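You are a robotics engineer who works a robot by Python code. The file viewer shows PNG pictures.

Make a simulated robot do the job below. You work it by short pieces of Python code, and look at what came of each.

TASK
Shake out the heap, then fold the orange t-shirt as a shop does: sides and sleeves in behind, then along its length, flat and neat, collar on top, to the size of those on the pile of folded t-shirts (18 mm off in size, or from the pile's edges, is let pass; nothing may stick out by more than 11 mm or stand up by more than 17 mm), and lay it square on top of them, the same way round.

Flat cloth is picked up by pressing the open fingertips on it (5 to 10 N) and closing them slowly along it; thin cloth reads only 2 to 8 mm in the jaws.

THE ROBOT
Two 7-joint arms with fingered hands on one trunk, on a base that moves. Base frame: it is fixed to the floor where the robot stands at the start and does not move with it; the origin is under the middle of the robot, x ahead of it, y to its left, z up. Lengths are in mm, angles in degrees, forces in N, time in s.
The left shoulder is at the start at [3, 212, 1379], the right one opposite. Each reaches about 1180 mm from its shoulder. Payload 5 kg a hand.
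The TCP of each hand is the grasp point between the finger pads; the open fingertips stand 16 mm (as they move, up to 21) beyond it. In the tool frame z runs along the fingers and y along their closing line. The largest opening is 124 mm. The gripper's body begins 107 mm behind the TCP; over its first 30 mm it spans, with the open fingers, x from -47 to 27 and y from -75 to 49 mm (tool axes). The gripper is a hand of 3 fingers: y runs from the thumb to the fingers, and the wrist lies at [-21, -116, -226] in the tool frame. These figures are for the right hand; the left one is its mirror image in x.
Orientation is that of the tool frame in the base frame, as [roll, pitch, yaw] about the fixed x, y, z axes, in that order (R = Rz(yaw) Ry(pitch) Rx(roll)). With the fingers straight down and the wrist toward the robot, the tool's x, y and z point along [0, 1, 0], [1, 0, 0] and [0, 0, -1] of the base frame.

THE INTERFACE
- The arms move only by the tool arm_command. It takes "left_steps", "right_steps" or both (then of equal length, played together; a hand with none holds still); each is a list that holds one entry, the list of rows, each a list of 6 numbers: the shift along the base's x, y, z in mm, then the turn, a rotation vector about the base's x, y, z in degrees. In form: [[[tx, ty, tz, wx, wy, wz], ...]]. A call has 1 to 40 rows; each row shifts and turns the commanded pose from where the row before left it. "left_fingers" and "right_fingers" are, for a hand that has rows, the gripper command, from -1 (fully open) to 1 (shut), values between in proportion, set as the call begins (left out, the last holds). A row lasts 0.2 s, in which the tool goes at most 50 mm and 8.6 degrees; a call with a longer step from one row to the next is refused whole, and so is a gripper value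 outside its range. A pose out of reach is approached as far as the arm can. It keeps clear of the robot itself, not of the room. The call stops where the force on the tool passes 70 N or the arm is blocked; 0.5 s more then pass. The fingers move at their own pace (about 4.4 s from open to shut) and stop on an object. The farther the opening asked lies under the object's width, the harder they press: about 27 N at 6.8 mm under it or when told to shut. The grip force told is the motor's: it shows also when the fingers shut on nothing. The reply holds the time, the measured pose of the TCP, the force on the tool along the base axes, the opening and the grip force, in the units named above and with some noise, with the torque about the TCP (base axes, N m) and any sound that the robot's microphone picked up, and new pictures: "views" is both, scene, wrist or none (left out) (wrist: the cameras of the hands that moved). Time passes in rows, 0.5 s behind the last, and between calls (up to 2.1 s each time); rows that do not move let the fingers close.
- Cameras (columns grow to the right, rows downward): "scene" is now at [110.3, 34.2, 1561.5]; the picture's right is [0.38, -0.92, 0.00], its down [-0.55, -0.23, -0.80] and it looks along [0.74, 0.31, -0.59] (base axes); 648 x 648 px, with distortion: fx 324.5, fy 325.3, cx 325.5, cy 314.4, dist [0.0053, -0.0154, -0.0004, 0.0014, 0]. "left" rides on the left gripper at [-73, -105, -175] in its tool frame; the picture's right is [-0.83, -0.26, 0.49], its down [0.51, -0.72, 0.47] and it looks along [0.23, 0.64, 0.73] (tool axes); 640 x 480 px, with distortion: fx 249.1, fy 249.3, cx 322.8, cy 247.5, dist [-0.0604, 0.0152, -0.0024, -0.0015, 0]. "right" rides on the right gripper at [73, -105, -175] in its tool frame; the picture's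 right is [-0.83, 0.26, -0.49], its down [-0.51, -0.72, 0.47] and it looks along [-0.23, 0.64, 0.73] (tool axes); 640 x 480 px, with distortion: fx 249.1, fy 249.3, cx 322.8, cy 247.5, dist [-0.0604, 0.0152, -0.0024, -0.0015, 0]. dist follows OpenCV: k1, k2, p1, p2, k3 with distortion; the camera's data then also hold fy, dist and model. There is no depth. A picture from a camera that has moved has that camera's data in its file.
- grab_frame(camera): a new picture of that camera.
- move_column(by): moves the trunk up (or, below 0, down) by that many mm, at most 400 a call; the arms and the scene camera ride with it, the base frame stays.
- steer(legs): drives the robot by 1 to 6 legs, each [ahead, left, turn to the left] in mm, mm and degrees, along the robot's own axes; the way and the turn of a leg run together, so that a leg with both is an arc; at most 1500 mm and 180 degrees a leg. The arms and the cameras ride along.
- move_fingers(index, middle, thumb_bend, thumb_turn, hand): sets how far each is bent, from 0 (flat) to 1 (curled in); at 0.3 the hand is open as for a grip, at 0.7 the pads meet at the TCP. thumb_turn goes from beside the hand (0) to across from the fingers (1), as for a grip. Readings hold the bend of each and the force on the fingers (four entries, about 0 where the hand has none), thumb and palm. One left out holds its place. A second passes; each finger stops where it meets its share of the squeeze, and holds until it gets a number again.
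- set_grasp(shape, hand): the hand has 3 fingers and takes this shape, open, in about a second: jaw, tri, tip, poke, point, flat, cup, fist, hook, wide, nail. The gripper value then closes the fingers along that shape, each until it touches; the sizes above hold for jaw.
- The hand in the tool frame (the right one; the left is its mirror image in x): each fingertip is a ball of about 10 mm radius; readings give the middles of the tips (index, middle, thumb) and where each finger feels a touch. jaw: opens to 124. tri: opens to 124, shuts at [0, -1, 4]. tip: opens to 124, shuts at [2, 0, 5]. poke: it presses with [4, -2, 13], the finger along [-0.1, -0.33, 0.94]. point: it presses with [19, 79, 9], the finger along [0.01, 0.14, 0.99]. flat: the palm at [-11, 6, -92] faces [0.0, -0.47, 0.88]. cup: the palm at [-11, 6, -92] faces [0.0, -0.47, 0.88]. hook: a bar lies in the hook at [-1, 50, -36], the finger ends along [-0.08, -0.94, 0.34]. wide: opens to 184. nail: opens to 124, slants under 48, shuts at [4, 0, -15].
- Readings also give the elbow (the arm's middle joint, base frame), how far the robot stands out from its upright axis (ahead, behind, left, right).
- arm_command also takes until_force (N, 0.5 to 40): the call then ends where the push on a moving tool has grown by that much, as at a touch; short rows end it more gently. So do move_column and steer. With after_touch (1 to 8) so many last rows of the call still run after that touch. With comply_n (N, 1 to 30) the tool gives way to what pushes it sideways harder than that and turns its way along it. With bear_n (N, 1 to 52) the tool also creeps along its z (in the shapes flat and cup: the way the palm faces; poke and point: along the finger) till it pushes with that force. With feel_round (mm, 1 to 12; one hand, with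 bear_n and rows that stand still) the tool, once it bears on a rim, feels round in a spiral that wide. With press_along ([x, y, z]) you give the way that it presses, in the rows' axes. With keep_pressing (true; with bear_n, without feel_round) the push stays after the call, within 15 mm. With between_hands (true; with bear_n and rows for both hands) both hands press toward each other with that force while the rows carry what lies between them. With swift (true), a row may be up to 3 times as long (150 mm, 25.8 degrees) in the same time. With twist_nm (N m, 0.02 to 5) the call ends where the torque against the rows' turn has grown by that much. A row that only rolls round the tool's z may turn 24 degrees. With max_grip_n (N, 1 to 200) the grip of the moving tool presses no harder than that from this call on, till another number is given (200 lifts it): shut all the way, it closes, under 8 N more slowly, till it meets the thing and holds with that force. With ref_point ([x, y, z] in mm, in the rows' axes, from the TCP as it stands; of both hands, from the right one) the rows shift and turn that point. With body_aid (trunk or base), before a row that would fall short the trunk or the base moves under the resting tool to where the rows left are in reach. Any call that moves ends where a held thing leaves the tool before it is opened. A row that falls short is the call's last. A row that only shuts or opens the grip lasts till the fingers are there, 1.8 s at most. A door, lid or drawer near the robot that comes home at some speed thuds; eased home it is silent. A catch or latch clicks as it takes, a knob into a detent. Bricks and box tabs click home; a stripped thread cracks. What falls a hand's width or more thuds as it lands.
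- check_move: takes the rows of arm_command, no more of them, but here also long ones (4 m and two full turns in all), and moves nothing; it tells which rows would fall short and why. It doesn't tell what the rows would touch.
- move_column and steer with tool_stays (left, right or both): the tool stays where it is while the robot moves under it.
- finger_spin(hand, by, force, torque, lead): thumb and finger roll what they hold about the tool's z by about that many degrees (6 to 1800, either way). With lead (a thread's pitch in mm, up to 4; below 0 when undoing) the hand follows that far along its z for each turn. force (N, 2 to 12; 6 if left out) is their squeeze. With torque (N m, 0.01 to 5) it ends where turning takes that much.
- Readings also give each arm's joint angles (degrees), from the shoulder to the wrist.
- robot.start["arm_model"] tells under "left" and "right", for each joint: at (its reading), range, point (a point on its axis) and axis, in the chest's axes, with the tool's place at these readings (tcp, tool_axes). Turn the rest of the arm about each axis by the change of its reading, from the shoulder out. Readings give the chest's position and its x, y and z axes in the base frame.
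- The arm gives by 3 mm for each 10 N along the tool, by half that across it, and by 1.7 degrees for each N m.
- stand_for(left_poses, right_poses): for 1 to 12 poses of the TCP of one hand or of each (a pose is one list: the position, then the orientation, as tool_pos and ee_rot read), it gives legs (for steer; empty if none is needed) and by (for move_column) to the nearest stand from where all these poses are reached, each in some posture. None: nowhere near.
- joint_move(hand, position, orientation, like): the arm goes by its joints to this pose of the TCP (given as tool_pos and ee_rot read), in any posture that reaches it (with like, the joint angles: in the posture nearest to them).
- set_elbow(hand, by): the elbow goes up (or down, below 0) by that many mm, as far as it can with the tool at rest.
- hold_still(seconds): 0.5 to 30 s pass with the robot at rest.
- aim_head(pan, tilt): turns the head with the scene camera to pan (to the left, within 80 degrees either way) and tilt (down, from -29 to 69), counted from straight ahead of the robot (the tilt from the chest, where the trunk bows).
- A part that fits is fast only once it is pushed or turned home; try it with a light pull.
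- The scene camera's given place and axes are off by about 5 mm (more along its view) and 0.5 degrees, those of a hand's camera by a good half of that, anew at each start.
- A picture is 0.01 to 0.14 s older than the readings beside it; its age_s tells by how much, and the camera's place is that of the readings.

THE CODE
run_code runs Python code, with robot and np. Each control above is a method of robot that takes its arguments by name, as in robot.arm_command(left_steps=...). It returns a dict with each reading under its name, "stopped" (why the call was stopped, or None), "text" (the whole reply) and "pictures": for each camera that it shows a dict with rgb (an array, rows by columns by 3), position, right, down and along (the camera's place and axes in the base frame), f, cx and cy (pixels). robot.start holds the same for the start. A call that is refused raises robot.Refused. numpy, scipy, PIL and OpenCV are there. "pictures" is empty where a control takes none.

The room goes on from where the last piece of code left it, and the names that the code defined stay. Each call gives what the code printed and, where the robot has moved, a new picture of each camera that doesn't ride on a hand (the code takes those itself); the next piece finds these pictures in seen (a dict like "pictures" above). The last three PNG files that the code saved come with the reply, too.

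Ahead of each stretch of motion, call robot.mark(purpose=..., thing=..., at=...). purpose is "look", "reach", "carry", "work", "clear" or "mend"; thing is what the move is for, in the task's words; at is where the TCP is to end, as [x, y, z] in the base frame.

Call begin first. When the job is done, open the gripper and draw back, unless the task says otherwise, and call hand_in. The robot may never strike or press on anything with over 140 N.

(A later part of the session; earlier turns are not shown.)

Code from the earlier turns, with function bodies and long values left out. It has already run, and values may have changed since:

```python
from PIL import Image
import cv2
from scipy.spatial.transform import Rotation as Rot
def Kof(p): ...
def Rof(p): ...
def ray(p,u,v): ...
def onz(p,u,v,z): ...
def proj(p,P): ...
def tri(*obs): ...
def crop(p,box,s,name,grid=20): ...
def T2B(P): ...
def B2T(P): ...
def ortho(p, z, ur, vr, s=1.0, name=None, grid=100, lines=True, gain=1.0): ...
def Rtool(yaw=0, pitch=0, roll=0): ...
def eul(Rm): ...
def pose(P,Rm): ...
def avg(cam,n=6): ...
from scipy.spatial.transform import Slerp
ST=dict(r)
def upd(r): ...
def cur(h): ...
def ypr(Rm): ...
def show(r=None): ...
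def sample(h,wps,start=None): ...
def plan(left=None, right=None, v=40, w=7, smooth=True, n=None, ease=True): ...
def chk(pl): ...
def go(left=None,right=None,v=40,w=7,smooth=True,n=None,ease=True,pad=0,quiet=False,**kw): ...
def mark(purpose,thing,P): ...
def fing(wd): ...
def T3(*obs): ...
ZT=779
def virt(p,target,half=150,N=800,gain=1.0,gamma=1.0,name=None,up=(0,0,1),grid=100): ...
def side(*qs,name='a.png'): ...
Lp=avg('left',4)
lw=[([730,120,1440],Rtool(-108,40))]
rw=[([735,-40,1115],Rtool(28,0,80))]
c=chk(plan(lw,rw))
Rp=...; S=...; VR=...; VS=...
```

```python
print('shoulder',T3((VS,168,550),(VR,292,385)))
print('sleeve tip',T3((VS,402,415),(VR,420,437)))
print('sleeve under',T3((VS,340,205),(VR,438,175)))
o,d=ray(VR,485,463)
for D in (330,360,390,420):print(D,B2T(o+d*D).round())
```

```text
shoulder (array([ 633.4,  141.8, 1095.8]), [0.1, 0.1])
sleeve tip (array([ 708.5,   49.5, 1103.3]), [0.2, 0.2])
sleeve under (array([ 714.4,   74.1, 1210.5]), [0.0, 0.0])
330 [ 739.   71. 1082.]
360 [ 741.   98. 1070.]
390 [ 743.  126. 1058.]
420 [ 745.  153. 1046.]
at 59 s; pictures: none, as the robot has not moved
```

```python
rw=[([724,32,1121],Rtool(38,0,82)),([673,96,1120],Rtool(38,0,82))]
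c=chk(plan(None,rw))
if 'every row is in reach' in c['text']:
    r=go(None,rw,v=22,w=4,right_fingers=fing(50),quiet=True)
    r=robot.arm_command(right_steps=[[[0]*6]*10],right_fingers=1);show(r);print(ST['right_fingertips'])
    S=avg('scene',3);Rp=avg('right',3)
    VS=virt(S,[680,80,1120],170,gain=1.3,gamma=.75);VR=virt(Rp,[680,80,1120],130,gain=1.5,gamma=.7);side(VS,VR)
```

```text
every row is in reach
right fingertips at the last pose, as now bent (base frame): [[634.0, 324.0, 1127.0], [636.0, 322.0, 1104.0], [591.0, 258.0, 1120.0]]
stopped: None
left P [ 729.5  119.5 1439.7] ypr [-108.5   39.7    0.5] F [ 0.6 -0.6 -1. ] w 0.0 g 26.8 elbow [ 524.  399. 1218.] q [  71.   21.  -14.   82.  119. -101.  -41.]
right P [ 673.8   95.6 1120.1] ypr [38.2  0.2 82.2] F [ 0.3 -0.1 -0.2] w 0.0 g 27.3 elbow [ 337. -311.  979.] q [ 33.  16. -21.  96. 100. -72.  23.]
t 66.2 base [97. 24.] -0.3 out [780.0, 260.0, 460.0, 420.0] chest [  83.   24. 1382.]
[[9.6, 6.6, 6.1], [-17.3, 0.2, 3.7], [1.8, -7.1, 3.8]]
at 66 s; pictures: scene, a.png
```

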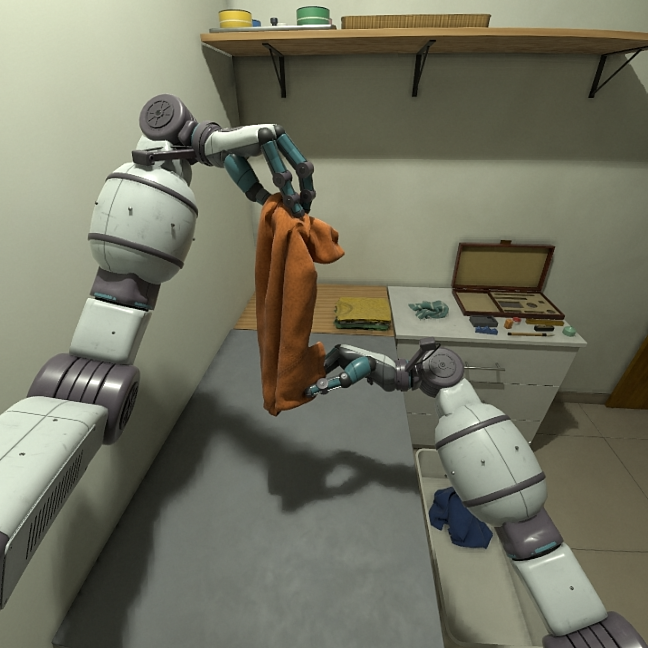

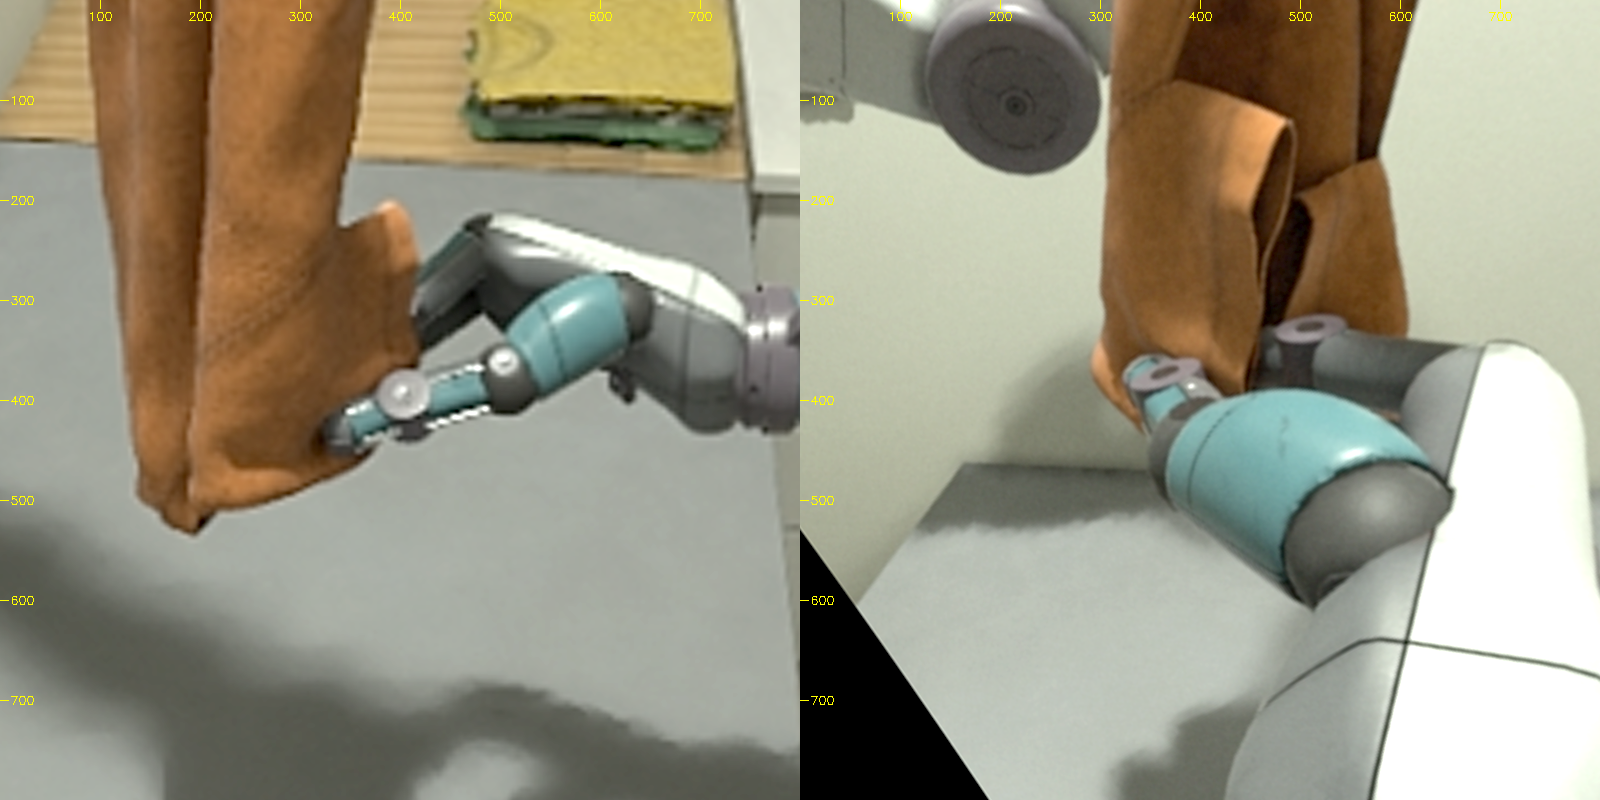

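```python
lw=[([730,190,1385],Rtool(-80,35)),([730,255,1310],Rtool(-45,25))]
rw=[([680,10,1220],Rtool(45,5,60)),([700,-15,1360],Rtool(55,20,35))]
c=chk(plan(lw,rw))
if 'every row is in reach' in c['text']:
    mark('work','shake out the orange t-shirt',rw[-1][0])
    r=go(lw,rw,v=30,w=6,pad=2)
    S=avg('scene',4);Lp=avg('left',2)
    VS=virt(S,[715,120,1180],300,gain=1.3,gamma=.75,name='a.png')
```

```text
every row is in reach
left fingertips at the last pose, as now bent (base frame): [[626.0, 446.0, 1307.0], [637.0, 469.0, 1309.0], [610.0, 463.0, 1299.0]]
right fingertips at the last pose, as now bent (base frame): [[665.0, 200.0, 1363.0], [687.0, 191.0, 1348.0], [669.0, 186.0, 1355.0]]
stopped: stopped in row 6 (left hand): the arm was blocked (forearm on something outside); the commanded pose is now the measured one
left P [ 730.   163.4 1407.4] ypr [-90.6  37.   -0.5] F [ 0.3 -0.8 -0.2] w 0.0 g 27.3 elbow [ 477.  462. 1180.] q [ 64.  29. -11.  93. 110. -92. -34.]
right P [ 676.1   31.7 1182.7] ypr [42.   3.6 68. ] F [1.4 0.3 1.1] w 0.0 g 26.8 elbow [ 377. -365. 1027.] q [ 40.  23. -20. 100. 100. -78.  22.]
t 67.7 base [97. 24.] -0.3 out [710.0, 260.0, 520.0, 480.0] chest [  83.   23. 1381.]
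at 69 s; pictures: scene, a.png
```

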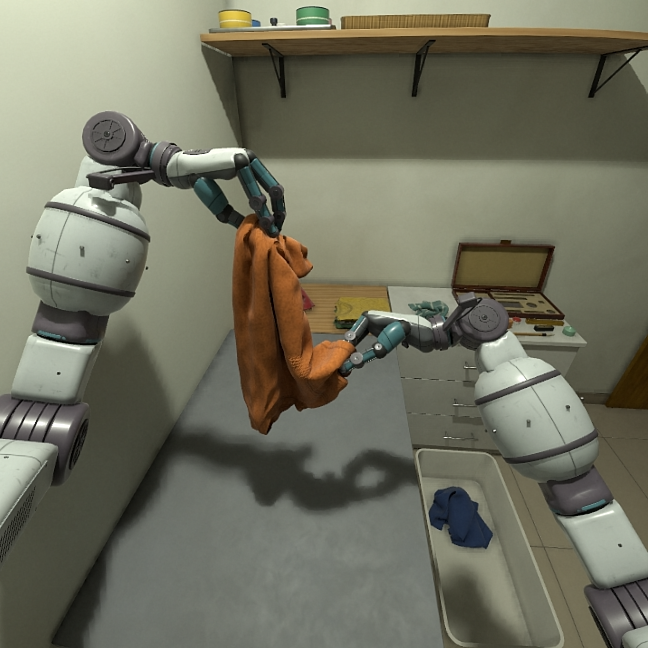

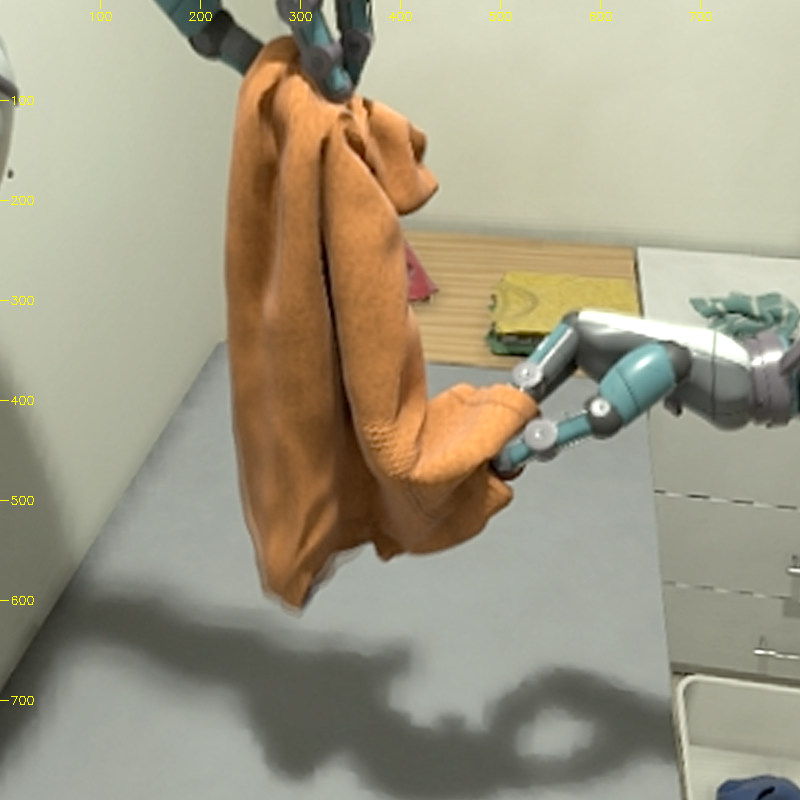

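```python
mark('mend','left arm clear of the wall',[730,55,1407])
r=robot.steer(legs=[[0,-110,0]]);show(r)
AM=robot.start['arm_model']
def fk(h,q):
    m=AM[h];Rm=np.eye(3);t=np.zeros(3);pts=[];axs=[]
    for i in range(7):
        a=np.array(m['axis'][i]);a=a/np.linalg.norm(a);p=np.array(m['point'][i])
        pts.append(Rm@p+t);axs.append(Rm@a)
        Ri=Rot.from_rotvec(a*np.radians(q[i]-m['at'][i])).as_matrix()
        t=Rm@(p-Ri@p)+t;Rm=Rm@Ri
    return Rm@np.array(m['tcp'])+t,Rm@np.array(m['tool_axes']).T,np.array(pts),np.array(axs)
def chest(): return np.array(ST['chest position']),np.array(ST['chest axes']).T
def ikstep(h,q,Pc,Rc,it=6):
    q=np.array(q,float);rng=np.array(AM[h]['range'])
    for _ in range(it):
        p,Rm,pts,axs=fk(h,q)
        e=np.r_[(Pc-p)/300,Rot.from_matrix(Rc@Rm.T).as_rotvec()]
        J=np.vstack([np.cross(axs,p-pts).T/300,axs.T])
        q=np.clip(q+np.degrees(J.T@np.linalg.solve(J@J.T+1e-4*np.eye(6),e)),rng[:,0],rng[:,1])
    p,Rm,pts,axs=fk(h,q)
    return q,np.linalg.norm(Pc-p),pts
def predict(pl,verbose=True,q0=None,start=None):
    c,A=chest();res={}
    for h in ('left','right'):
        if h+'_steps' not in pl: continue
        q=np.array(q0 if q0 is not None else ST[h+'_joint angles'],float);p,Rm,_,_=fk(h,q);p=A@p+c;Rm=A@Rm
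        vmax=-1e9;zmin=1e9;emax=0
        for row in pl[h+'_steps'][0]:
            p=p+row[:3];Rm=Rot.from_rotvec(np.radians(row[3:])).as_matrix()@Rm
            q,e,pts=ikstep(h,q,A.T@(p-c),A.T@Rm,3);W=B2T(pts@A.T+c)
            fa=W[4]+(W[5]-W[4])*.4
            vmax=max(vmax,W[3,1]+80,fa[1]+90,W[5,1]+65);zmin=min(zmin,W[3,2]-75,fa[2]-90,W[5,2]-60);emax=max(emax,e)
        res[h]=(vmax,zmin,q,W[3])
        if verbose: print(h,'pred vmax',round(vmax),'zmin',round(zmin),'err',round(emax,1),'elbow',W[3].round(),'q',q.round())
    return res
c,A=chest()
for h in ('left','right'):
    p,Rm,pts,_=fk(h,ST[h+'_joint angles']);print(B2T(A@p+c).round(),B2T(pts@A.T+c).round()[3:6])
# test against earlier moves of the left arm
def test(q0,a,b):
    P,R=sample('left',[b],start=a);n=15;s=np.linspace(0,1,n+1);Rr=Slerp([0,1],R)(s);Q=P[0]+s[:,None]*(P[1]-P[0])
    predict({'left_steps':[np.c_[np.diff(T2B(Q),axis=0),np.degrees((Rr[1:]*Rr[:-1].inv()).as_rotvec())]]},q0=q0)
test([71,21,-14,82,119,-101,-41],(np.array([730,120,1440.]),Rtool(-108.5,40)),([730,163,1407],Rtool(-90.6,37)));print('was 64 29 -11 93 110 -92 -34')
test([50,20,-7,130,24,-79,15],(np.array([780,180,1431.]),Rtool(-15.7,50)),([760,110,1440],Rtool(-85,40)));print('was 65 20 -7 93 99 -91 -29')
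test([28.5,38.4,21.1,102,41.3,-97.4,-8.1],(np.array([614,586,1110.]),Rtool(0,0)),([690,230,1040],Rtool(0,0)));print('was 34 18 -9 110 16 -98 14')
```

```text
stopped: stopped in leg 1: the robot was blocked (base on something outside, ahead, 0.09 m up); the commanded pose is now the measured one
left P [ 727.8   92.1 1407.3] ypr [-90.5  36.8  -0.4] F [ 0.8 -1.3 -0.9] w 0.0 g 26.8 elbow [ 474.  391. 1181.] q [ 64.  29. -11.  93. 110. -92. -35.]
right P [ 674.3  -39.3 1181.5] ypr [42.1  3.5 68.1] F [ 0.4 -0.2  0.4] w 0.0 g 26.6 elbow [ 374. -435. 1028.] q [ 40.  23. -20. 100. 100. -78.  22.]
t 74.0 base [ 98. -51.] 0.3 out [710.0, 260.0, 520.0, 480.0] chest [  81.  -49. 1382.]
[ 728.   92. 1407.] [[ 474.  389. 1181.]
 [ 582.  379. 1279.]
 [ 753.  320. 1518.]]
[ 674.  -39. 1181.] [[ 374. -437. 1027.]
 [ 504. -395. 1078.]
 [ 731. -281. 1238.]]
left pred vmax 470 zmin 1105 err 0.0 elbow [ 473.  390. 1180.] q [ 63.  29. -11.  94. 110. -91. -35.]
was 64 29 -11 93 110 -92 -34
left pred vmax 437 zmin 1007 err 0.0 elbow [ 505.  320. 1176.] q [ 65.  20.  -7.  94.  99. -91. -29.]
was 65 20 -7 93 99 -91 -29
left pred vmax 604 zmin 915 err 0.0 elbow [343. 302. 990.] q [ 34.  18.  -9. 111.  16. -97.  15.]
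was 34 18 -9 110 16 -98 14
at 74 s; pictures: scene
```

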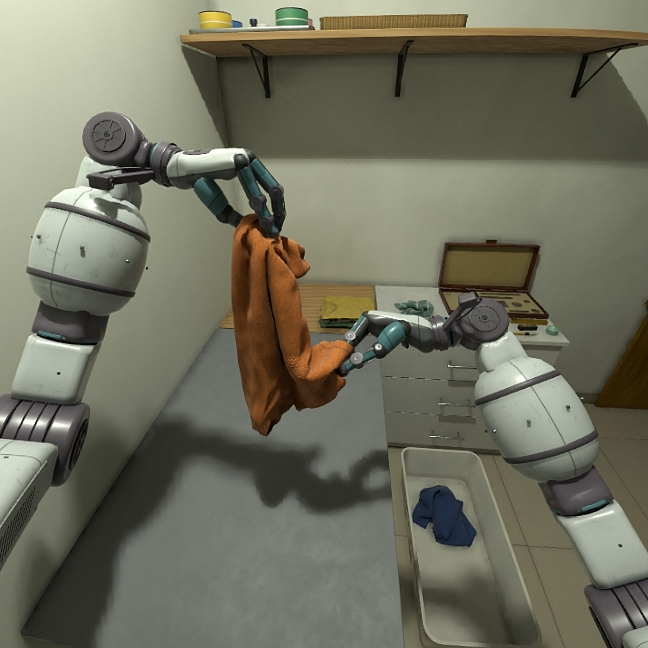

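```python
WALL=545
def safe(pl,zmin=800):
    res=predict(pl);c=robot.check_move(**{k:[v[0][:40]] for k,v in pl.items()})
    ok='every row is in reach' in c['text']
    if not ok: print(c['text'][:700])
    for h,x in res.items():
        if x[0]>WALL-20 or x[1]<zmin: ok=False;print('too close',h)
    return ok
def sgo(left=None,right=None,v=40,w=7,n=None,smooth=True,ease=True,m=None,**kw):
    if not safe(plan(left,right,v,w,smooth,n,ease)): print('NOT MOVED');return None
    if m: mark(*m)
    return go(left,right,v,w,smooth,n,ease,**kw)
lw=[([730,150,1370],Rtool(-60,30)),([730,235,1300],Rtool(-30,25))]
rw=[([685,-55,1270],Rtool(48,10,50)),([700,-45,1380],Rtool(55,20,35))]
r=sgo(lw,rw,v=30,w=6,pad=2,m=('work','shake out the orange t-shirt',rw[-1][0]))
S=avg('scene',4)
VS=virt(S,[715,100,1180],300,gain=1.3,gamma=.75,name='a.png')
```

```text
left pred vmax 610 zmin 1072 err 0.0 elbow [ 302.  530. 1147.] q [ 41.  50.  -4. 122.  67. -74.   7.]
right pred vmax -202 zmin 956 err 0.0 elbow [ 492. -436. 1164.] q [ 63.  23. -21. 102.  94. -85.  12.]
too close left
NOT MOVED
at 77 s; pictures: scene, a.png
```

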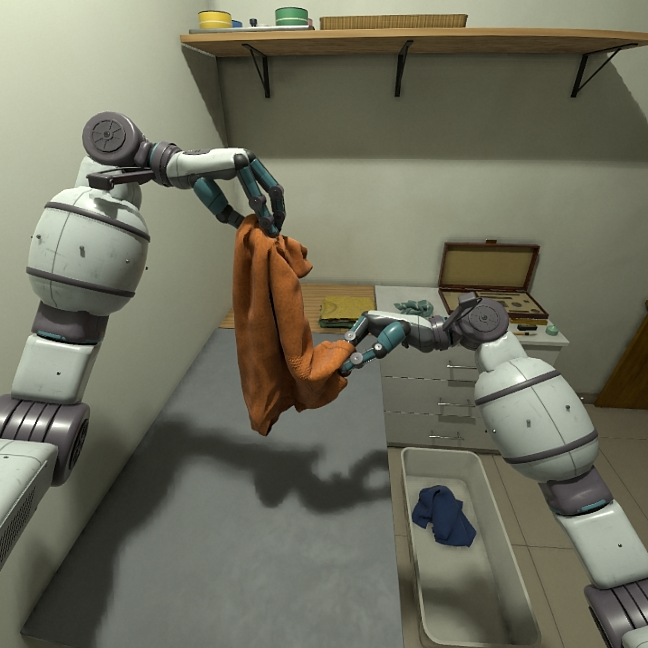

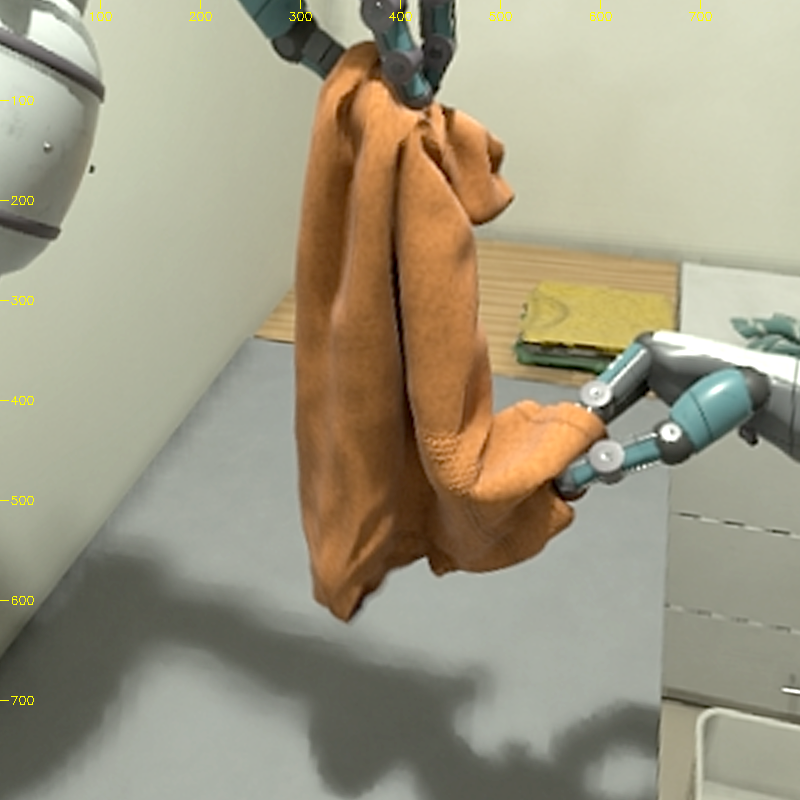

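```python
def elbow_q(h,by,q=None):
    c,A=chest();q=np.array(ST[h+'_joint angles'] if q is None else q,float);p0,R0_,pts,axs=fk(h,q);z0=(A@pts[3])[2]
    for i in range(400):
        p,Rm,pts,axs=fk(h,q);J=np.vstack([np.cross(axs,p-pts).T/300,axs.T]);nv=np.linalg.svd(J)[2][-1]
        dz=(A@(np.cross(axs[:3],pts[3]-pts[:3]).T@nv[:3]))[2]
        if abs((A@pts[3])[2]-z0)>=abs(by) or abs(dz)<15:break
        q,_,_=ikstep(h,q+nv*np.sign(dz*by)*.7,p0,R0_,2)
    return q,B2T(A@pts[3]+c).round()
for by in (-40,-60,-80):
    q,e=elbow_q('left',by);print(by,q.round(),e);predict(plan(lw,None),q0=q)
```

```text
-40 [  63.   14.    5.   93.   97. -108.  -31.] [ 506.  281. 1153.]
left pred vmax 466 zmin 982 err 0.0 elbow [ 376.  386. 1057.] q [ 42.  27.  10. 122.  56. -96.  -5.]
-60 [  63.   14.    5.   93.   97. -108.  -31.] [ 506.  281. 1153.]
left pred vmax 466 zmin 982 err 0.0 elbow [ 376.  386. 1057.] q [ 42.  27.  10. 122.  56. -96.  -5.]
-80 [  63.   14.    5.   93.   97. -108.  -31.] [ 506.  281. 1153.]
left pred vmax 466 zmin 982 err 0.0 elbow [ 376.  386. 1057.] q [ 42.  27.  10. 122.  56. -96.  -5.]
at 77 s; pictures: none, as the robot has not moved
```

```python
mark('mend','left elbow clear of the wall',cur('left')[0])
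r=robot.set_elbow(hand='left',by=-25);show(r)
r=sgo(lw,rw,v=30,w=6,pad=2,m=('work','shake out the orange t-shirt',rw[-1][0]))
S=avg('scene',4)
VS=virt(S,[715,100,1180],300,gain=1.3,gamma=.75,name='a.png')
```

```text
stopped: None
left P [ 726.8   96.2 1411.2] ypr [-90.9  37.    0.1] F [ 0.5 -0.7 -1. ] w 0.0 g 26.7 elbow [ 491.  340. 1163.] q [  63.   22.   -3.   93.  104. -100.  -32.]
right P [ 674.3  -36.2 1181.9] ypr [42.1  3.4 68. ] F [ 0.4  0.4 -0.1] w 0.0 g 27.2 elbow [ 374. -434. 1028.] q [ 40.  23. -20. 100. 100. -78.  22.]
t 78.5 base [ 98. -50.] 0.3 out [710.0, 260.0, 470.0, 470.0] chest [  81.  -46. 1382.]
left pred vmax 541 zmin 1014 err 0.0 elbow [ 342.  461. 1089.] q [ 41.  38.   3. 122.  61. -86.   2.]
right pred vmax -202 zmin 957 err 0.0 elbow [ 491. -435. 1165.] q [ 63.  23. -21. 102.  95. -85.  11.]
too close left
NOT MOVED
at 79 s; pictures: scene, a.png
```

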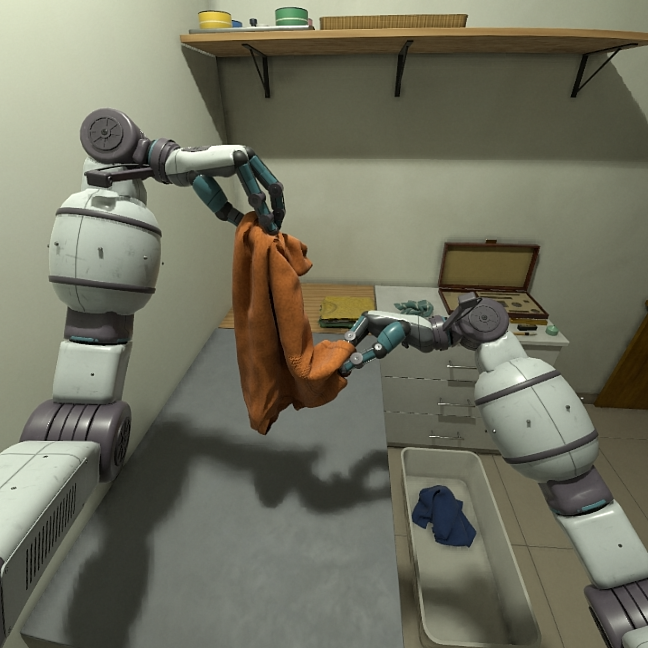

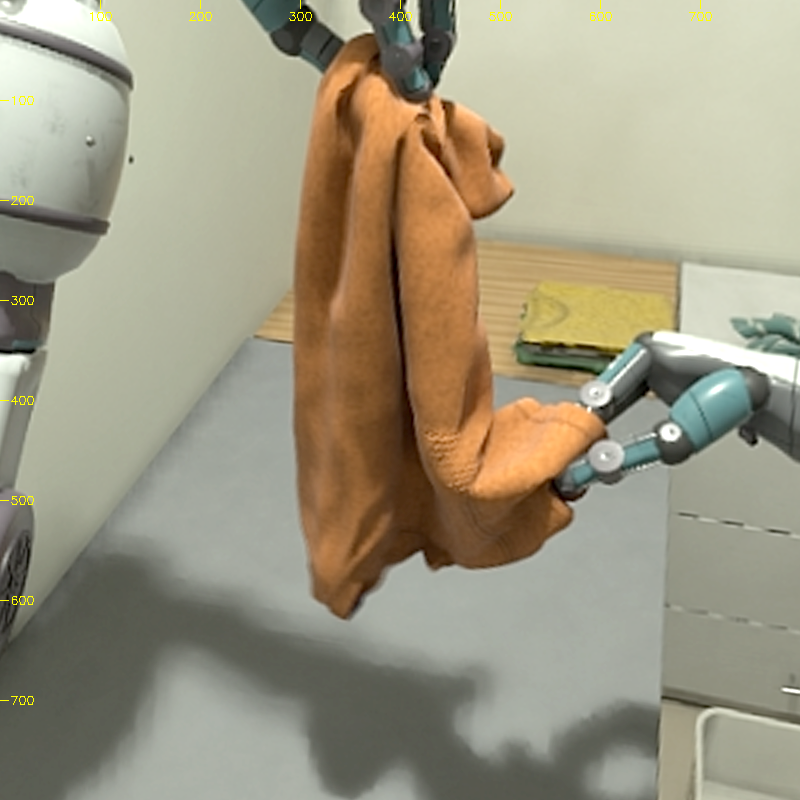

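```python
lw=[([745,120,1360],Rtool(-55,30)),([760,165,1290],Rtool(-25,25))]
rw=[([700,-90,1270],Rtool(48,10,50)),([720,-105,1390],Rtool(55,20,35))]
r=sgo(lw,rw,v=30,w=6,pad=2,m=('work','shake out the orange t-shirt',rw[-1][0]))
S=avg('scene',4)
VS=virt(S,[730,30,1180],300,gain=1.3,gamma=.75,name='a.png')
```

```text
left pred vmax 501 zmin 1010 err 0.0 elbow [ 380.  421. 1085.] q [ 45.  33.  -7. 123.  48. -86.  10.]
right pred vmax -216 zmin 957 err 0.0 elbow [ 486. -460. 1178.] q [ 64.  26. -18.  98.  98. -89.   7.]
stopped: None
left P [ 760.4  163.6 1289.7] ypr [-24.8  25.2  -0.4] F [ 0.6 -0.5 -0.3] w 0.0 g 27.4 elbow [ 380.  417. 1082.] q [ 45.  32.  -6. 123.  48. -86.  10.]
right P [ 721.2 -106.6 1392.9] ypr [55.1 20.3 34.7] F [ 0.3 -0.1 -0.2] w 0.0 g 27.1 elbow [ 486. -461. 1180.] q [ 65.  26. -18.  98.  99. -89.   7.]
t 83.7 base [ 98. -50.] 0.3 out [710.0, 260.0, 550.0, 500.0] chest [  81.  -47. 1382.]
at 84 s; pictures: scene, a.png
```

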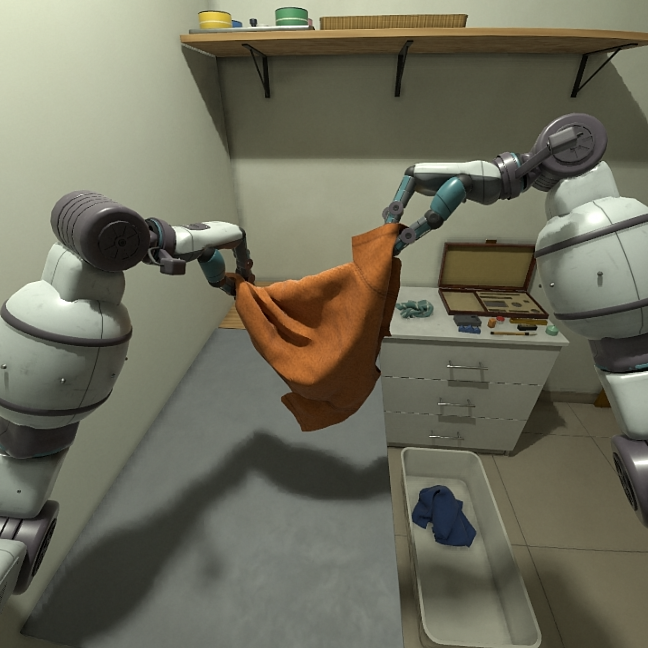

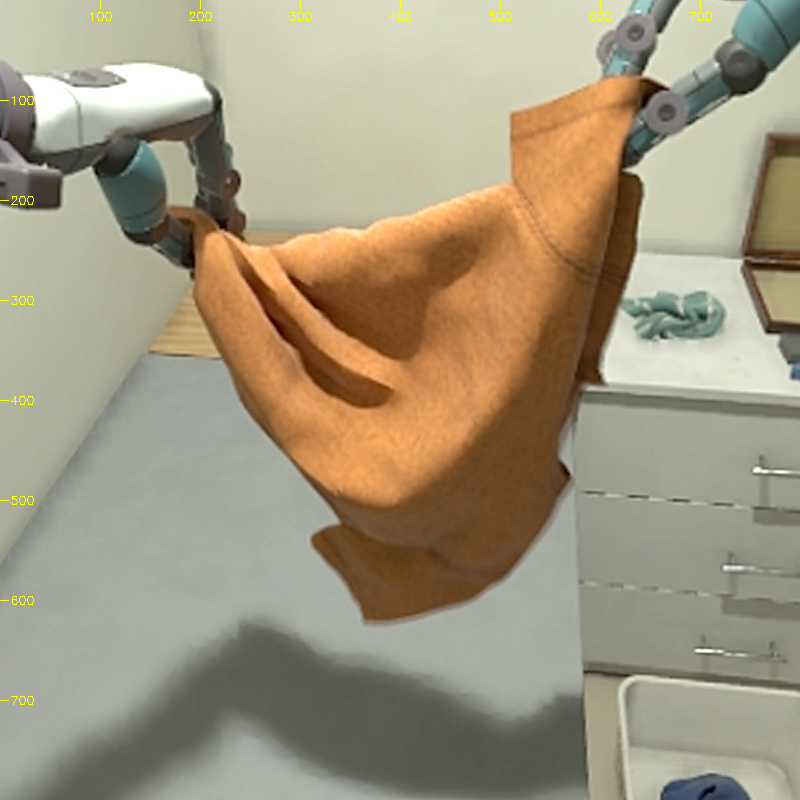

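```python
S=avg('scene',10);Lp=avg('left',6);Rp=avg('right',6)
VS=virt(S,[730,-40,1180],200,gain=1.4,gamma=.7);VL=virt(Lp,[730,-40,1180],260,gain=1.3,gamma=.7);side(VS,VL)
Image.fromarray(np.hstack([Lp['rgb'],Rp['rgb']])).save('b.png')
```

```text
at 84 s; pictures: a.png, b.png
```

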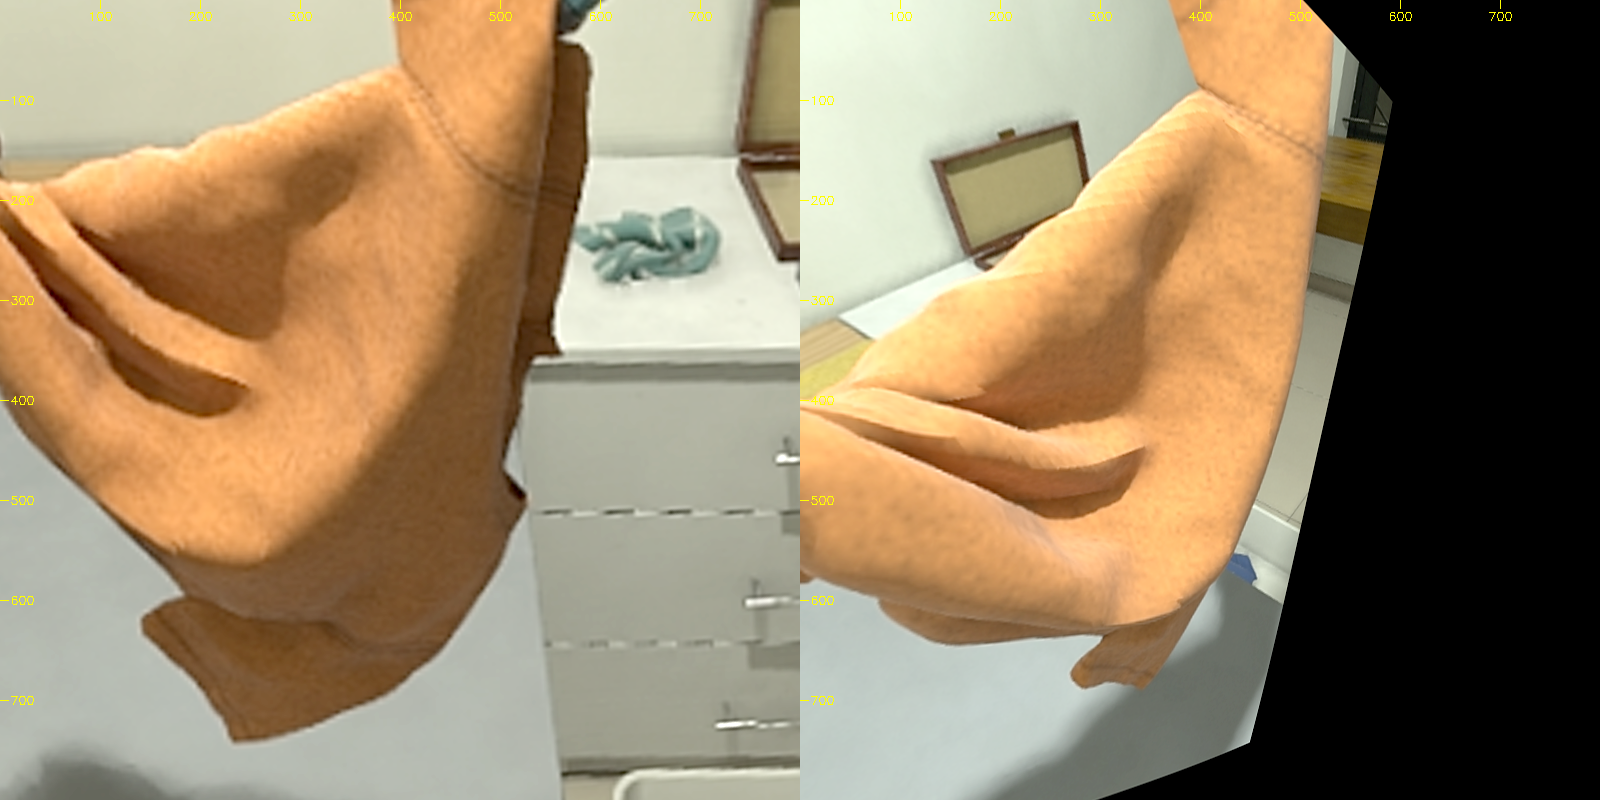

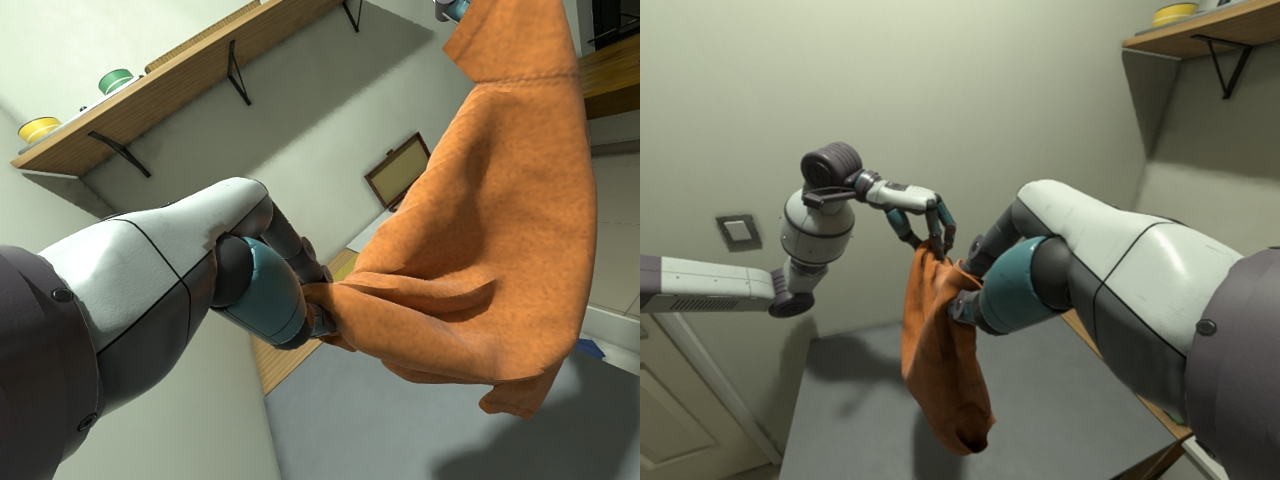

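```python
def onv(p,u,v,vv):
    o,d=ray(p,u,v);o=B2T(o);d=B2T(d);return o+d*(vv-o[1])/d[1]
print('switch',[onv(Rp,a,b,545).round() for a,b in ((75,214),(112,213),(122,249),(88,252))])
crop(Rp,(230,230,400,470),4,'a.png')
print('sleeve low',T3((VS,235,740),(VL,345,688)),T3((VS,142,622),(VL,272,672)))
```

```text
switch [array([ 231.,  545., 1288.]), array([ 317.,  545., 1282.]), array([ 308.,  545., 1168.]), array([ 220.,  545., 1171.])]
sleeve low (array([715.1,  57.3, 936.3]), [3.3, 3.3]) (array([ 733.3,  103.3, 1023.9]), [6.8, 6.8])
at 84 s; pictures: a.png
```

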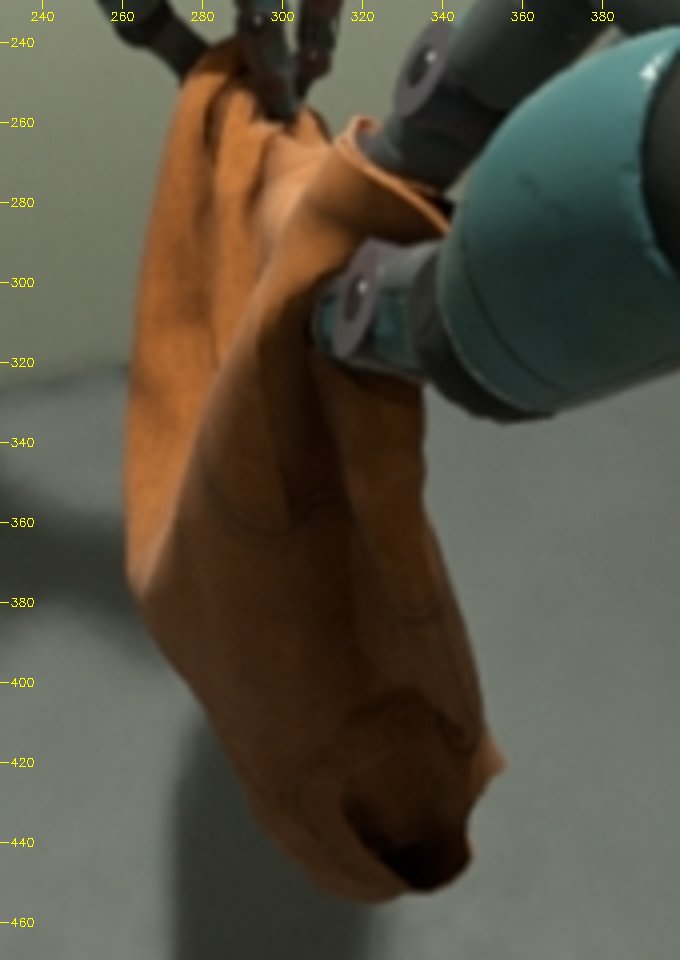

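```python
lw=[([640,190,1200],Rtool(-15,10)),([585,215,1130],Rtool(-10,0)),([640,230,1030],Rtool(-10,0)),([770,240,900],Rtool(-5,0)),([890,245,812],Rtool(0,0))]
rw=[([600,-75,1310],Rtool(50,10,25)),([545,-50,1240],Rtool(45,0,20)),([620,-40,1120],Rtool(40,0,15)),([790,-35,945],Rtool(35,0,8)),([950,-30,812],Rtool(30,0,0))]
r=sgo(lw,rw,v=35,w=6,pad=1,m=('work','spread the orange t-shirt on the table',rw[-1][0]))
if r:
    r=robot.aim_head(pan=14,tilt=52);upd(r)
    S=avg('scene',4);ortho(S,ZT+3,(330,1100),(-200,560),1.2,'a.png',gain=1.2)
```

```text
left pred vmax 552 zmin 916 err 0.0 elbow [ 339.  338. 1001.] q [ 34.  23. -18.  78.  20. -63.  13.]
right pred vmax -41 zmin 956 err 0.0 elbow [ 475. -320. 1086.] q [ 56.  11. -51.  56.  40. -50.   3.]
too close left
NOT MOVED
at 84 s; pictures: scene
```

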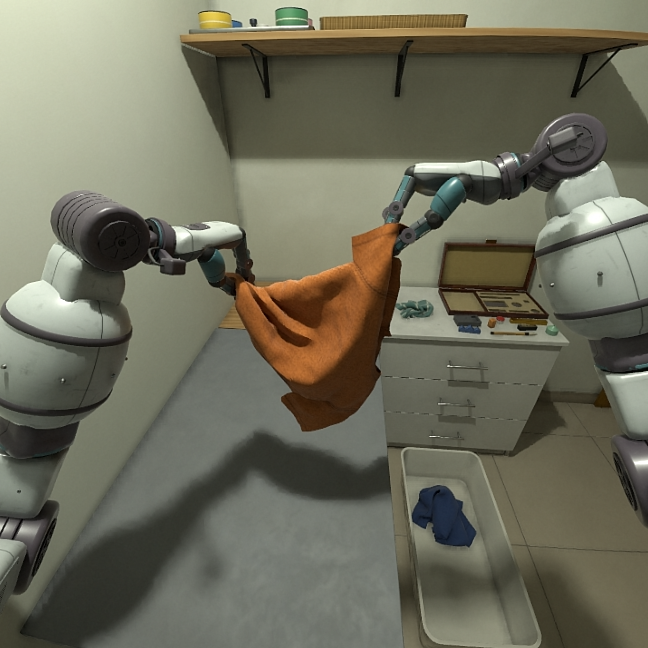

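```python
for by in (-30,-50,-70):
    q,e=elbow_q('left',by);print(by,q.round(),e);predict(plan(lw,None),q0=q)
```

```text
-30 [ 44.  23.   0. 123.  43. -93.   3.] [ 398.  350. 1052.]
left pred vmax 476 zmin 886 err 0.0 elbow [336. 296. 983.] q [ 33.  17. -10.  78.  16. -65.   6.]
-50 [  45.   10.    8.  123.   35. -102.   -8.] [ 421.  253. 1034.]
left pred vmax 418 zmin 866 err 18.3 elbow [336. 263. 973.] q [ 32.  12.  -3.  78.  12. -66.   1.]
-70 [  45.   10.    8.  123.   35. -102.   -8.] [ 421.  253. 1034.]
left pred vmax 418 zmin 866 err 18.3 elbow [336. 263. 973.] q [ 32.  12.  -3.  78.  12. -66.   1.]
at 84 s; pictures: none, as the robot has not moved
```

```python
mark('work','spread the orange t-shirt on the table',rw[-1][0])
r=robot.set_elbow(hand='left',by=-34);show(r)
r=sgo(lw,rw,v=35,w=6,pad=1)
if r:
    r=robot.aim_head(pan=14,tilt=52);upd(r)
    S=avg('scene',4);ortho(S,ZT+3,(330,1100),(-200,560),1.2,'a.png',gain=1.2)
```

```text
stopped: None
left P [ 760.4  163.2 1289.7] ypr [-24.8  25.3  -0.6] F [ 0.6 -0.6 -0.2] w 0.0 g 27.3 elbow [ 397.  352. 1053.] q [ 44.  23.   0. 123.  43. -93.   3.]
right P [ 721.4 -107.5 1392.8] ypr [55.1 20.3 34.7] F [ 0.3  0.  -0.2] w 0.0 g 26.4 elbow [ 486. -461. 1180.] q [ 65.  26. -18.  98.  99. -89.   7.]
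t 85.2 base [ 98. -50.] 0.3 out [710.0, 260.0, 480.0, 500.0] chest [  81.  -48. 1382.]
left pred vmax 479 zmin 887 err 0.0 elbow [336. 297. 983.] q [ 33.  17. -10.  78.  16. -65.   6.]
right pred vmax -42 zmin 956 err 0.0 elbow [ 475. -321. 1085.] q [ 56.  11. -51.  56.  40. -50.   3.]
stopped: stopped in row 7 (left hand): the arm was blocked (forearm on something outside); the commanded pose is now the measured one
left P [ 642.3  187.1 1200.6] ypr [-15.3  10.3   0.1] F [ 0.9 -0.4 -0.7] w 0.0 g 27.0 elbow [ 306.  460. 1063.] q [  34.   39.   -6.  137.   45. -100.   24.]
right P [ 601.   -74.1 1308.1] ypr [50.   9.6 25.3] F [ 0.2 -0.2 -0.6] w 0.0 g 26.9 elbow [ 439. -507. 1149.] q [ 58.  33. -24. 123.  86. -88.  25.]
t 87.3 base [ 98. -50.] 0.3 out [600.0, 260.0, 600.0, 550.0] chest [  81.  -48. 1382.]
at 89 s; pictures: scene, a.png
```

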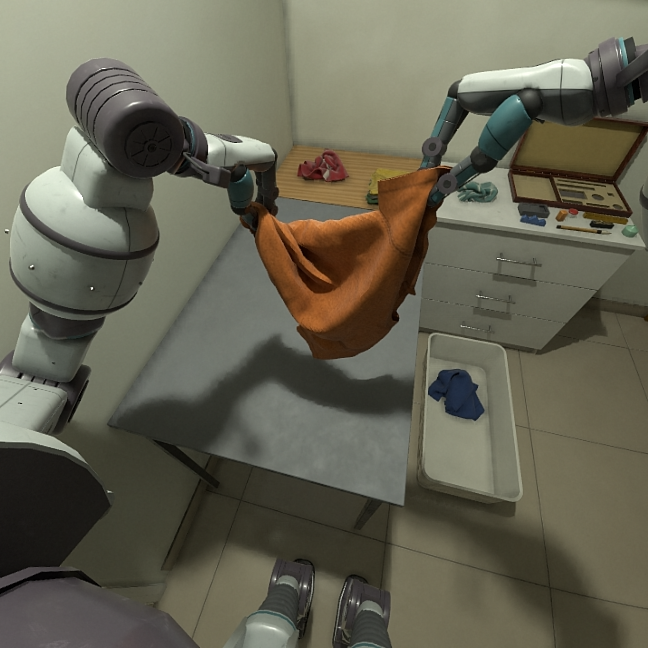

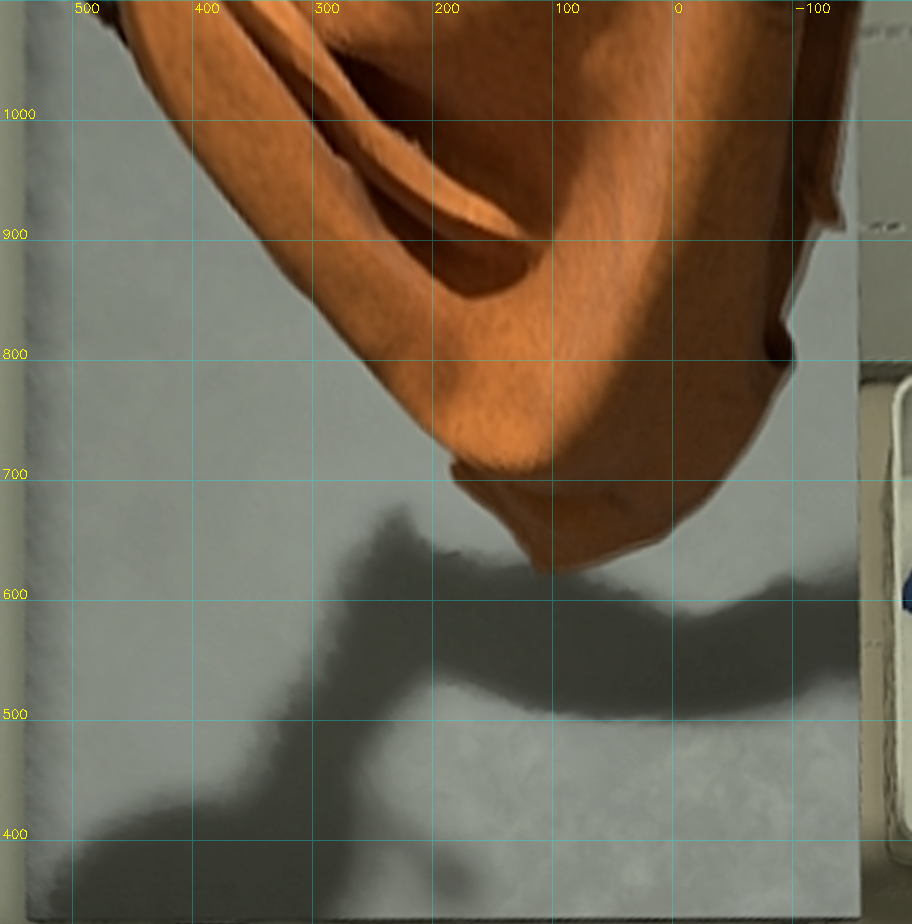

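```python
mark('mend','left arm clear of the wall',[622,90,1200])
r=robot.steer(legs=[[-22,-22,0],[0,-80,0]]);show(r)
def ikstep(h,q,Pc,Rc,it=6):
    q=np.array(q,float);rng=np.array(AM[h]['range']);soft=np.array([15,12,15,8,15,15,15.])
    for _ in range(it+3):
        p,Rm,pts,axs=fk(h,q)
        e=np.r_[(Pc-p)/300,Rot.from_matrix(Rc@Rm.T).as_rotvec()]
        J=np.vstack([np.cross(axs,p-pts).T/300,axs.T])
        q=q+np.degrees(J.T@np.linalg.solve(J@J.T+1e-4*np.eye(6),e))
        g=np.maximum(rng[:,0]+soft-q,0)-np.maximum(q-rng[:,1]+soft,0)
        if np.any(g) and _<it+1:
            nv=np.linalg.svd(J)[2][-1];m=g!=0
            q=q+nv*np.clip(nv@g/(nv[m]@nv[m]+.02),-4,4)
        q=np.clip(q,rng[:,0],rng[:,1])
    p,Rm,pts,axs=fk(h,q)
    return q,np.linalg.norm(Pc-p),pts
test([44,23,0,123,43,-93,3],(np.array([760,163,1290.]),Rtool(-24.8,25.3)),([642,187,1200],Rtool(-15.3,10.3)));print('was 34 39 -6 137 45 -100 24')
```

```text
stopped: None
left P [ 620.5   81.6 1201.1] ypr [-15.5  10.4   0.1] F [ 0.5 -0.4 -0.4] w 0.0 g 27.1 elbow [ 285.  355. 1063.] q [  34.   38.   -6.  137.   45. -100.   24.]
right P [ 578.  -178.8 1309.5] ypr [49.9  9.7 25.3] F [ 0.1 -0.  -0.3] w 0.0 g 26.9 elbow [ 416. -613. 1150.] q [ 58.  33. -24. 123.  87. -88.  25.]
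t 91.9 base [  75. -149.] 0.2 out [600.0, 260.0, 600.0, 550.0] chest [  58. -151. 1382.]
left pred vmax 433 zmin 961 err 0.0 elbow [ 285.  353. 1060.] q [  34.   38.   -5.  136.   45. -100.   24.]
was 34 39 -6 137 45 -100 24
at 92 s; pictures: scene
```

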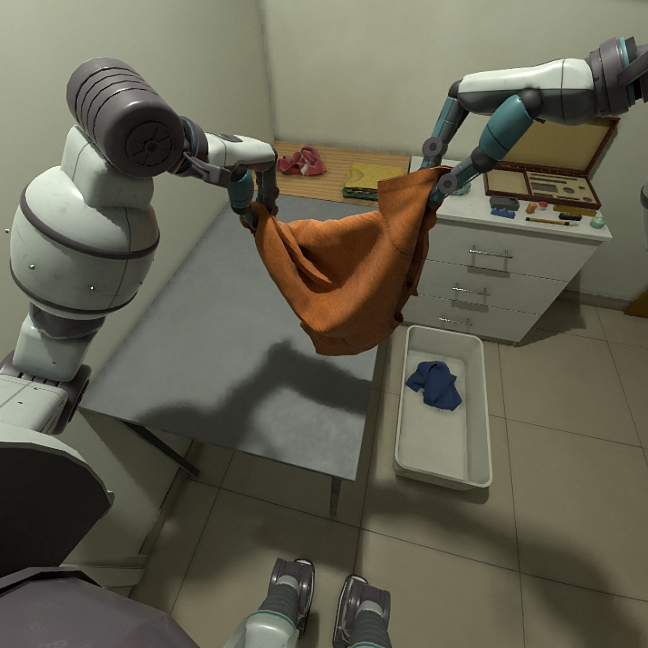

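```python
WALL=520
lw=[([610,160,1120],Rtool(-5,20)),([660,205,1010],Rtool(0,15)),([770,235,895],Rtool(5,8)),([870,240,812],Rtool(10,0))]
rw=[([550,-95,1235],Rtool(45,8,20)),([620,-55,1110],Rtool(40,0,15)),([780,-40,940],Rtool(35,0,8)),([925,-35,812],Rtool(30,0,0))]
r=sgo(lw,rw,v=35,w=6,pad=1,m=('work','spread the orange t-shirt on the table',rw[-1][0]))
if r:
    S=avg('scene',4);ortho(S,ZT+3,(330,1100),(-200,560),1.2,'a.png',gain=1.2)
```

```text
left pred vmax 450 zmin 907 err 0.0 elbow [ 310.  247. 1003.] q [ 33.  24. -10.  74.  17. -63.  14.]
right pred vmax -47 zmin 964 err 0.0 elbow [ 470. -353. 1104.] q [ 59.   2. -57.  48.  37. -48.   9.]
stopped: None
left P [867.9 241.3 816. ] ypr [9.9 0.5 0. ] F [ 0.6 -0.2  0.2] w 0.0 g 26.9 elbow [ 307.  248. 1002.] q [ 33.  24. -10.  75.  17. -63.  14.]
right P [923.6 -33.6 816.6] ypr [30.2  0.3  0. ] F [0.2 0.  0.1] w 0.0 g 27.0 elbow [ 468. -354. 1101.] q [ 58.   2. -56.  50.  37. -49.   9.]
t 100.3 base [  75. -149.] 0.2 out [900.0, 260.0, 490.0, 300.0] chest [  58. -150. 1382.]
at 100 s; pictures: scene, a.png
```

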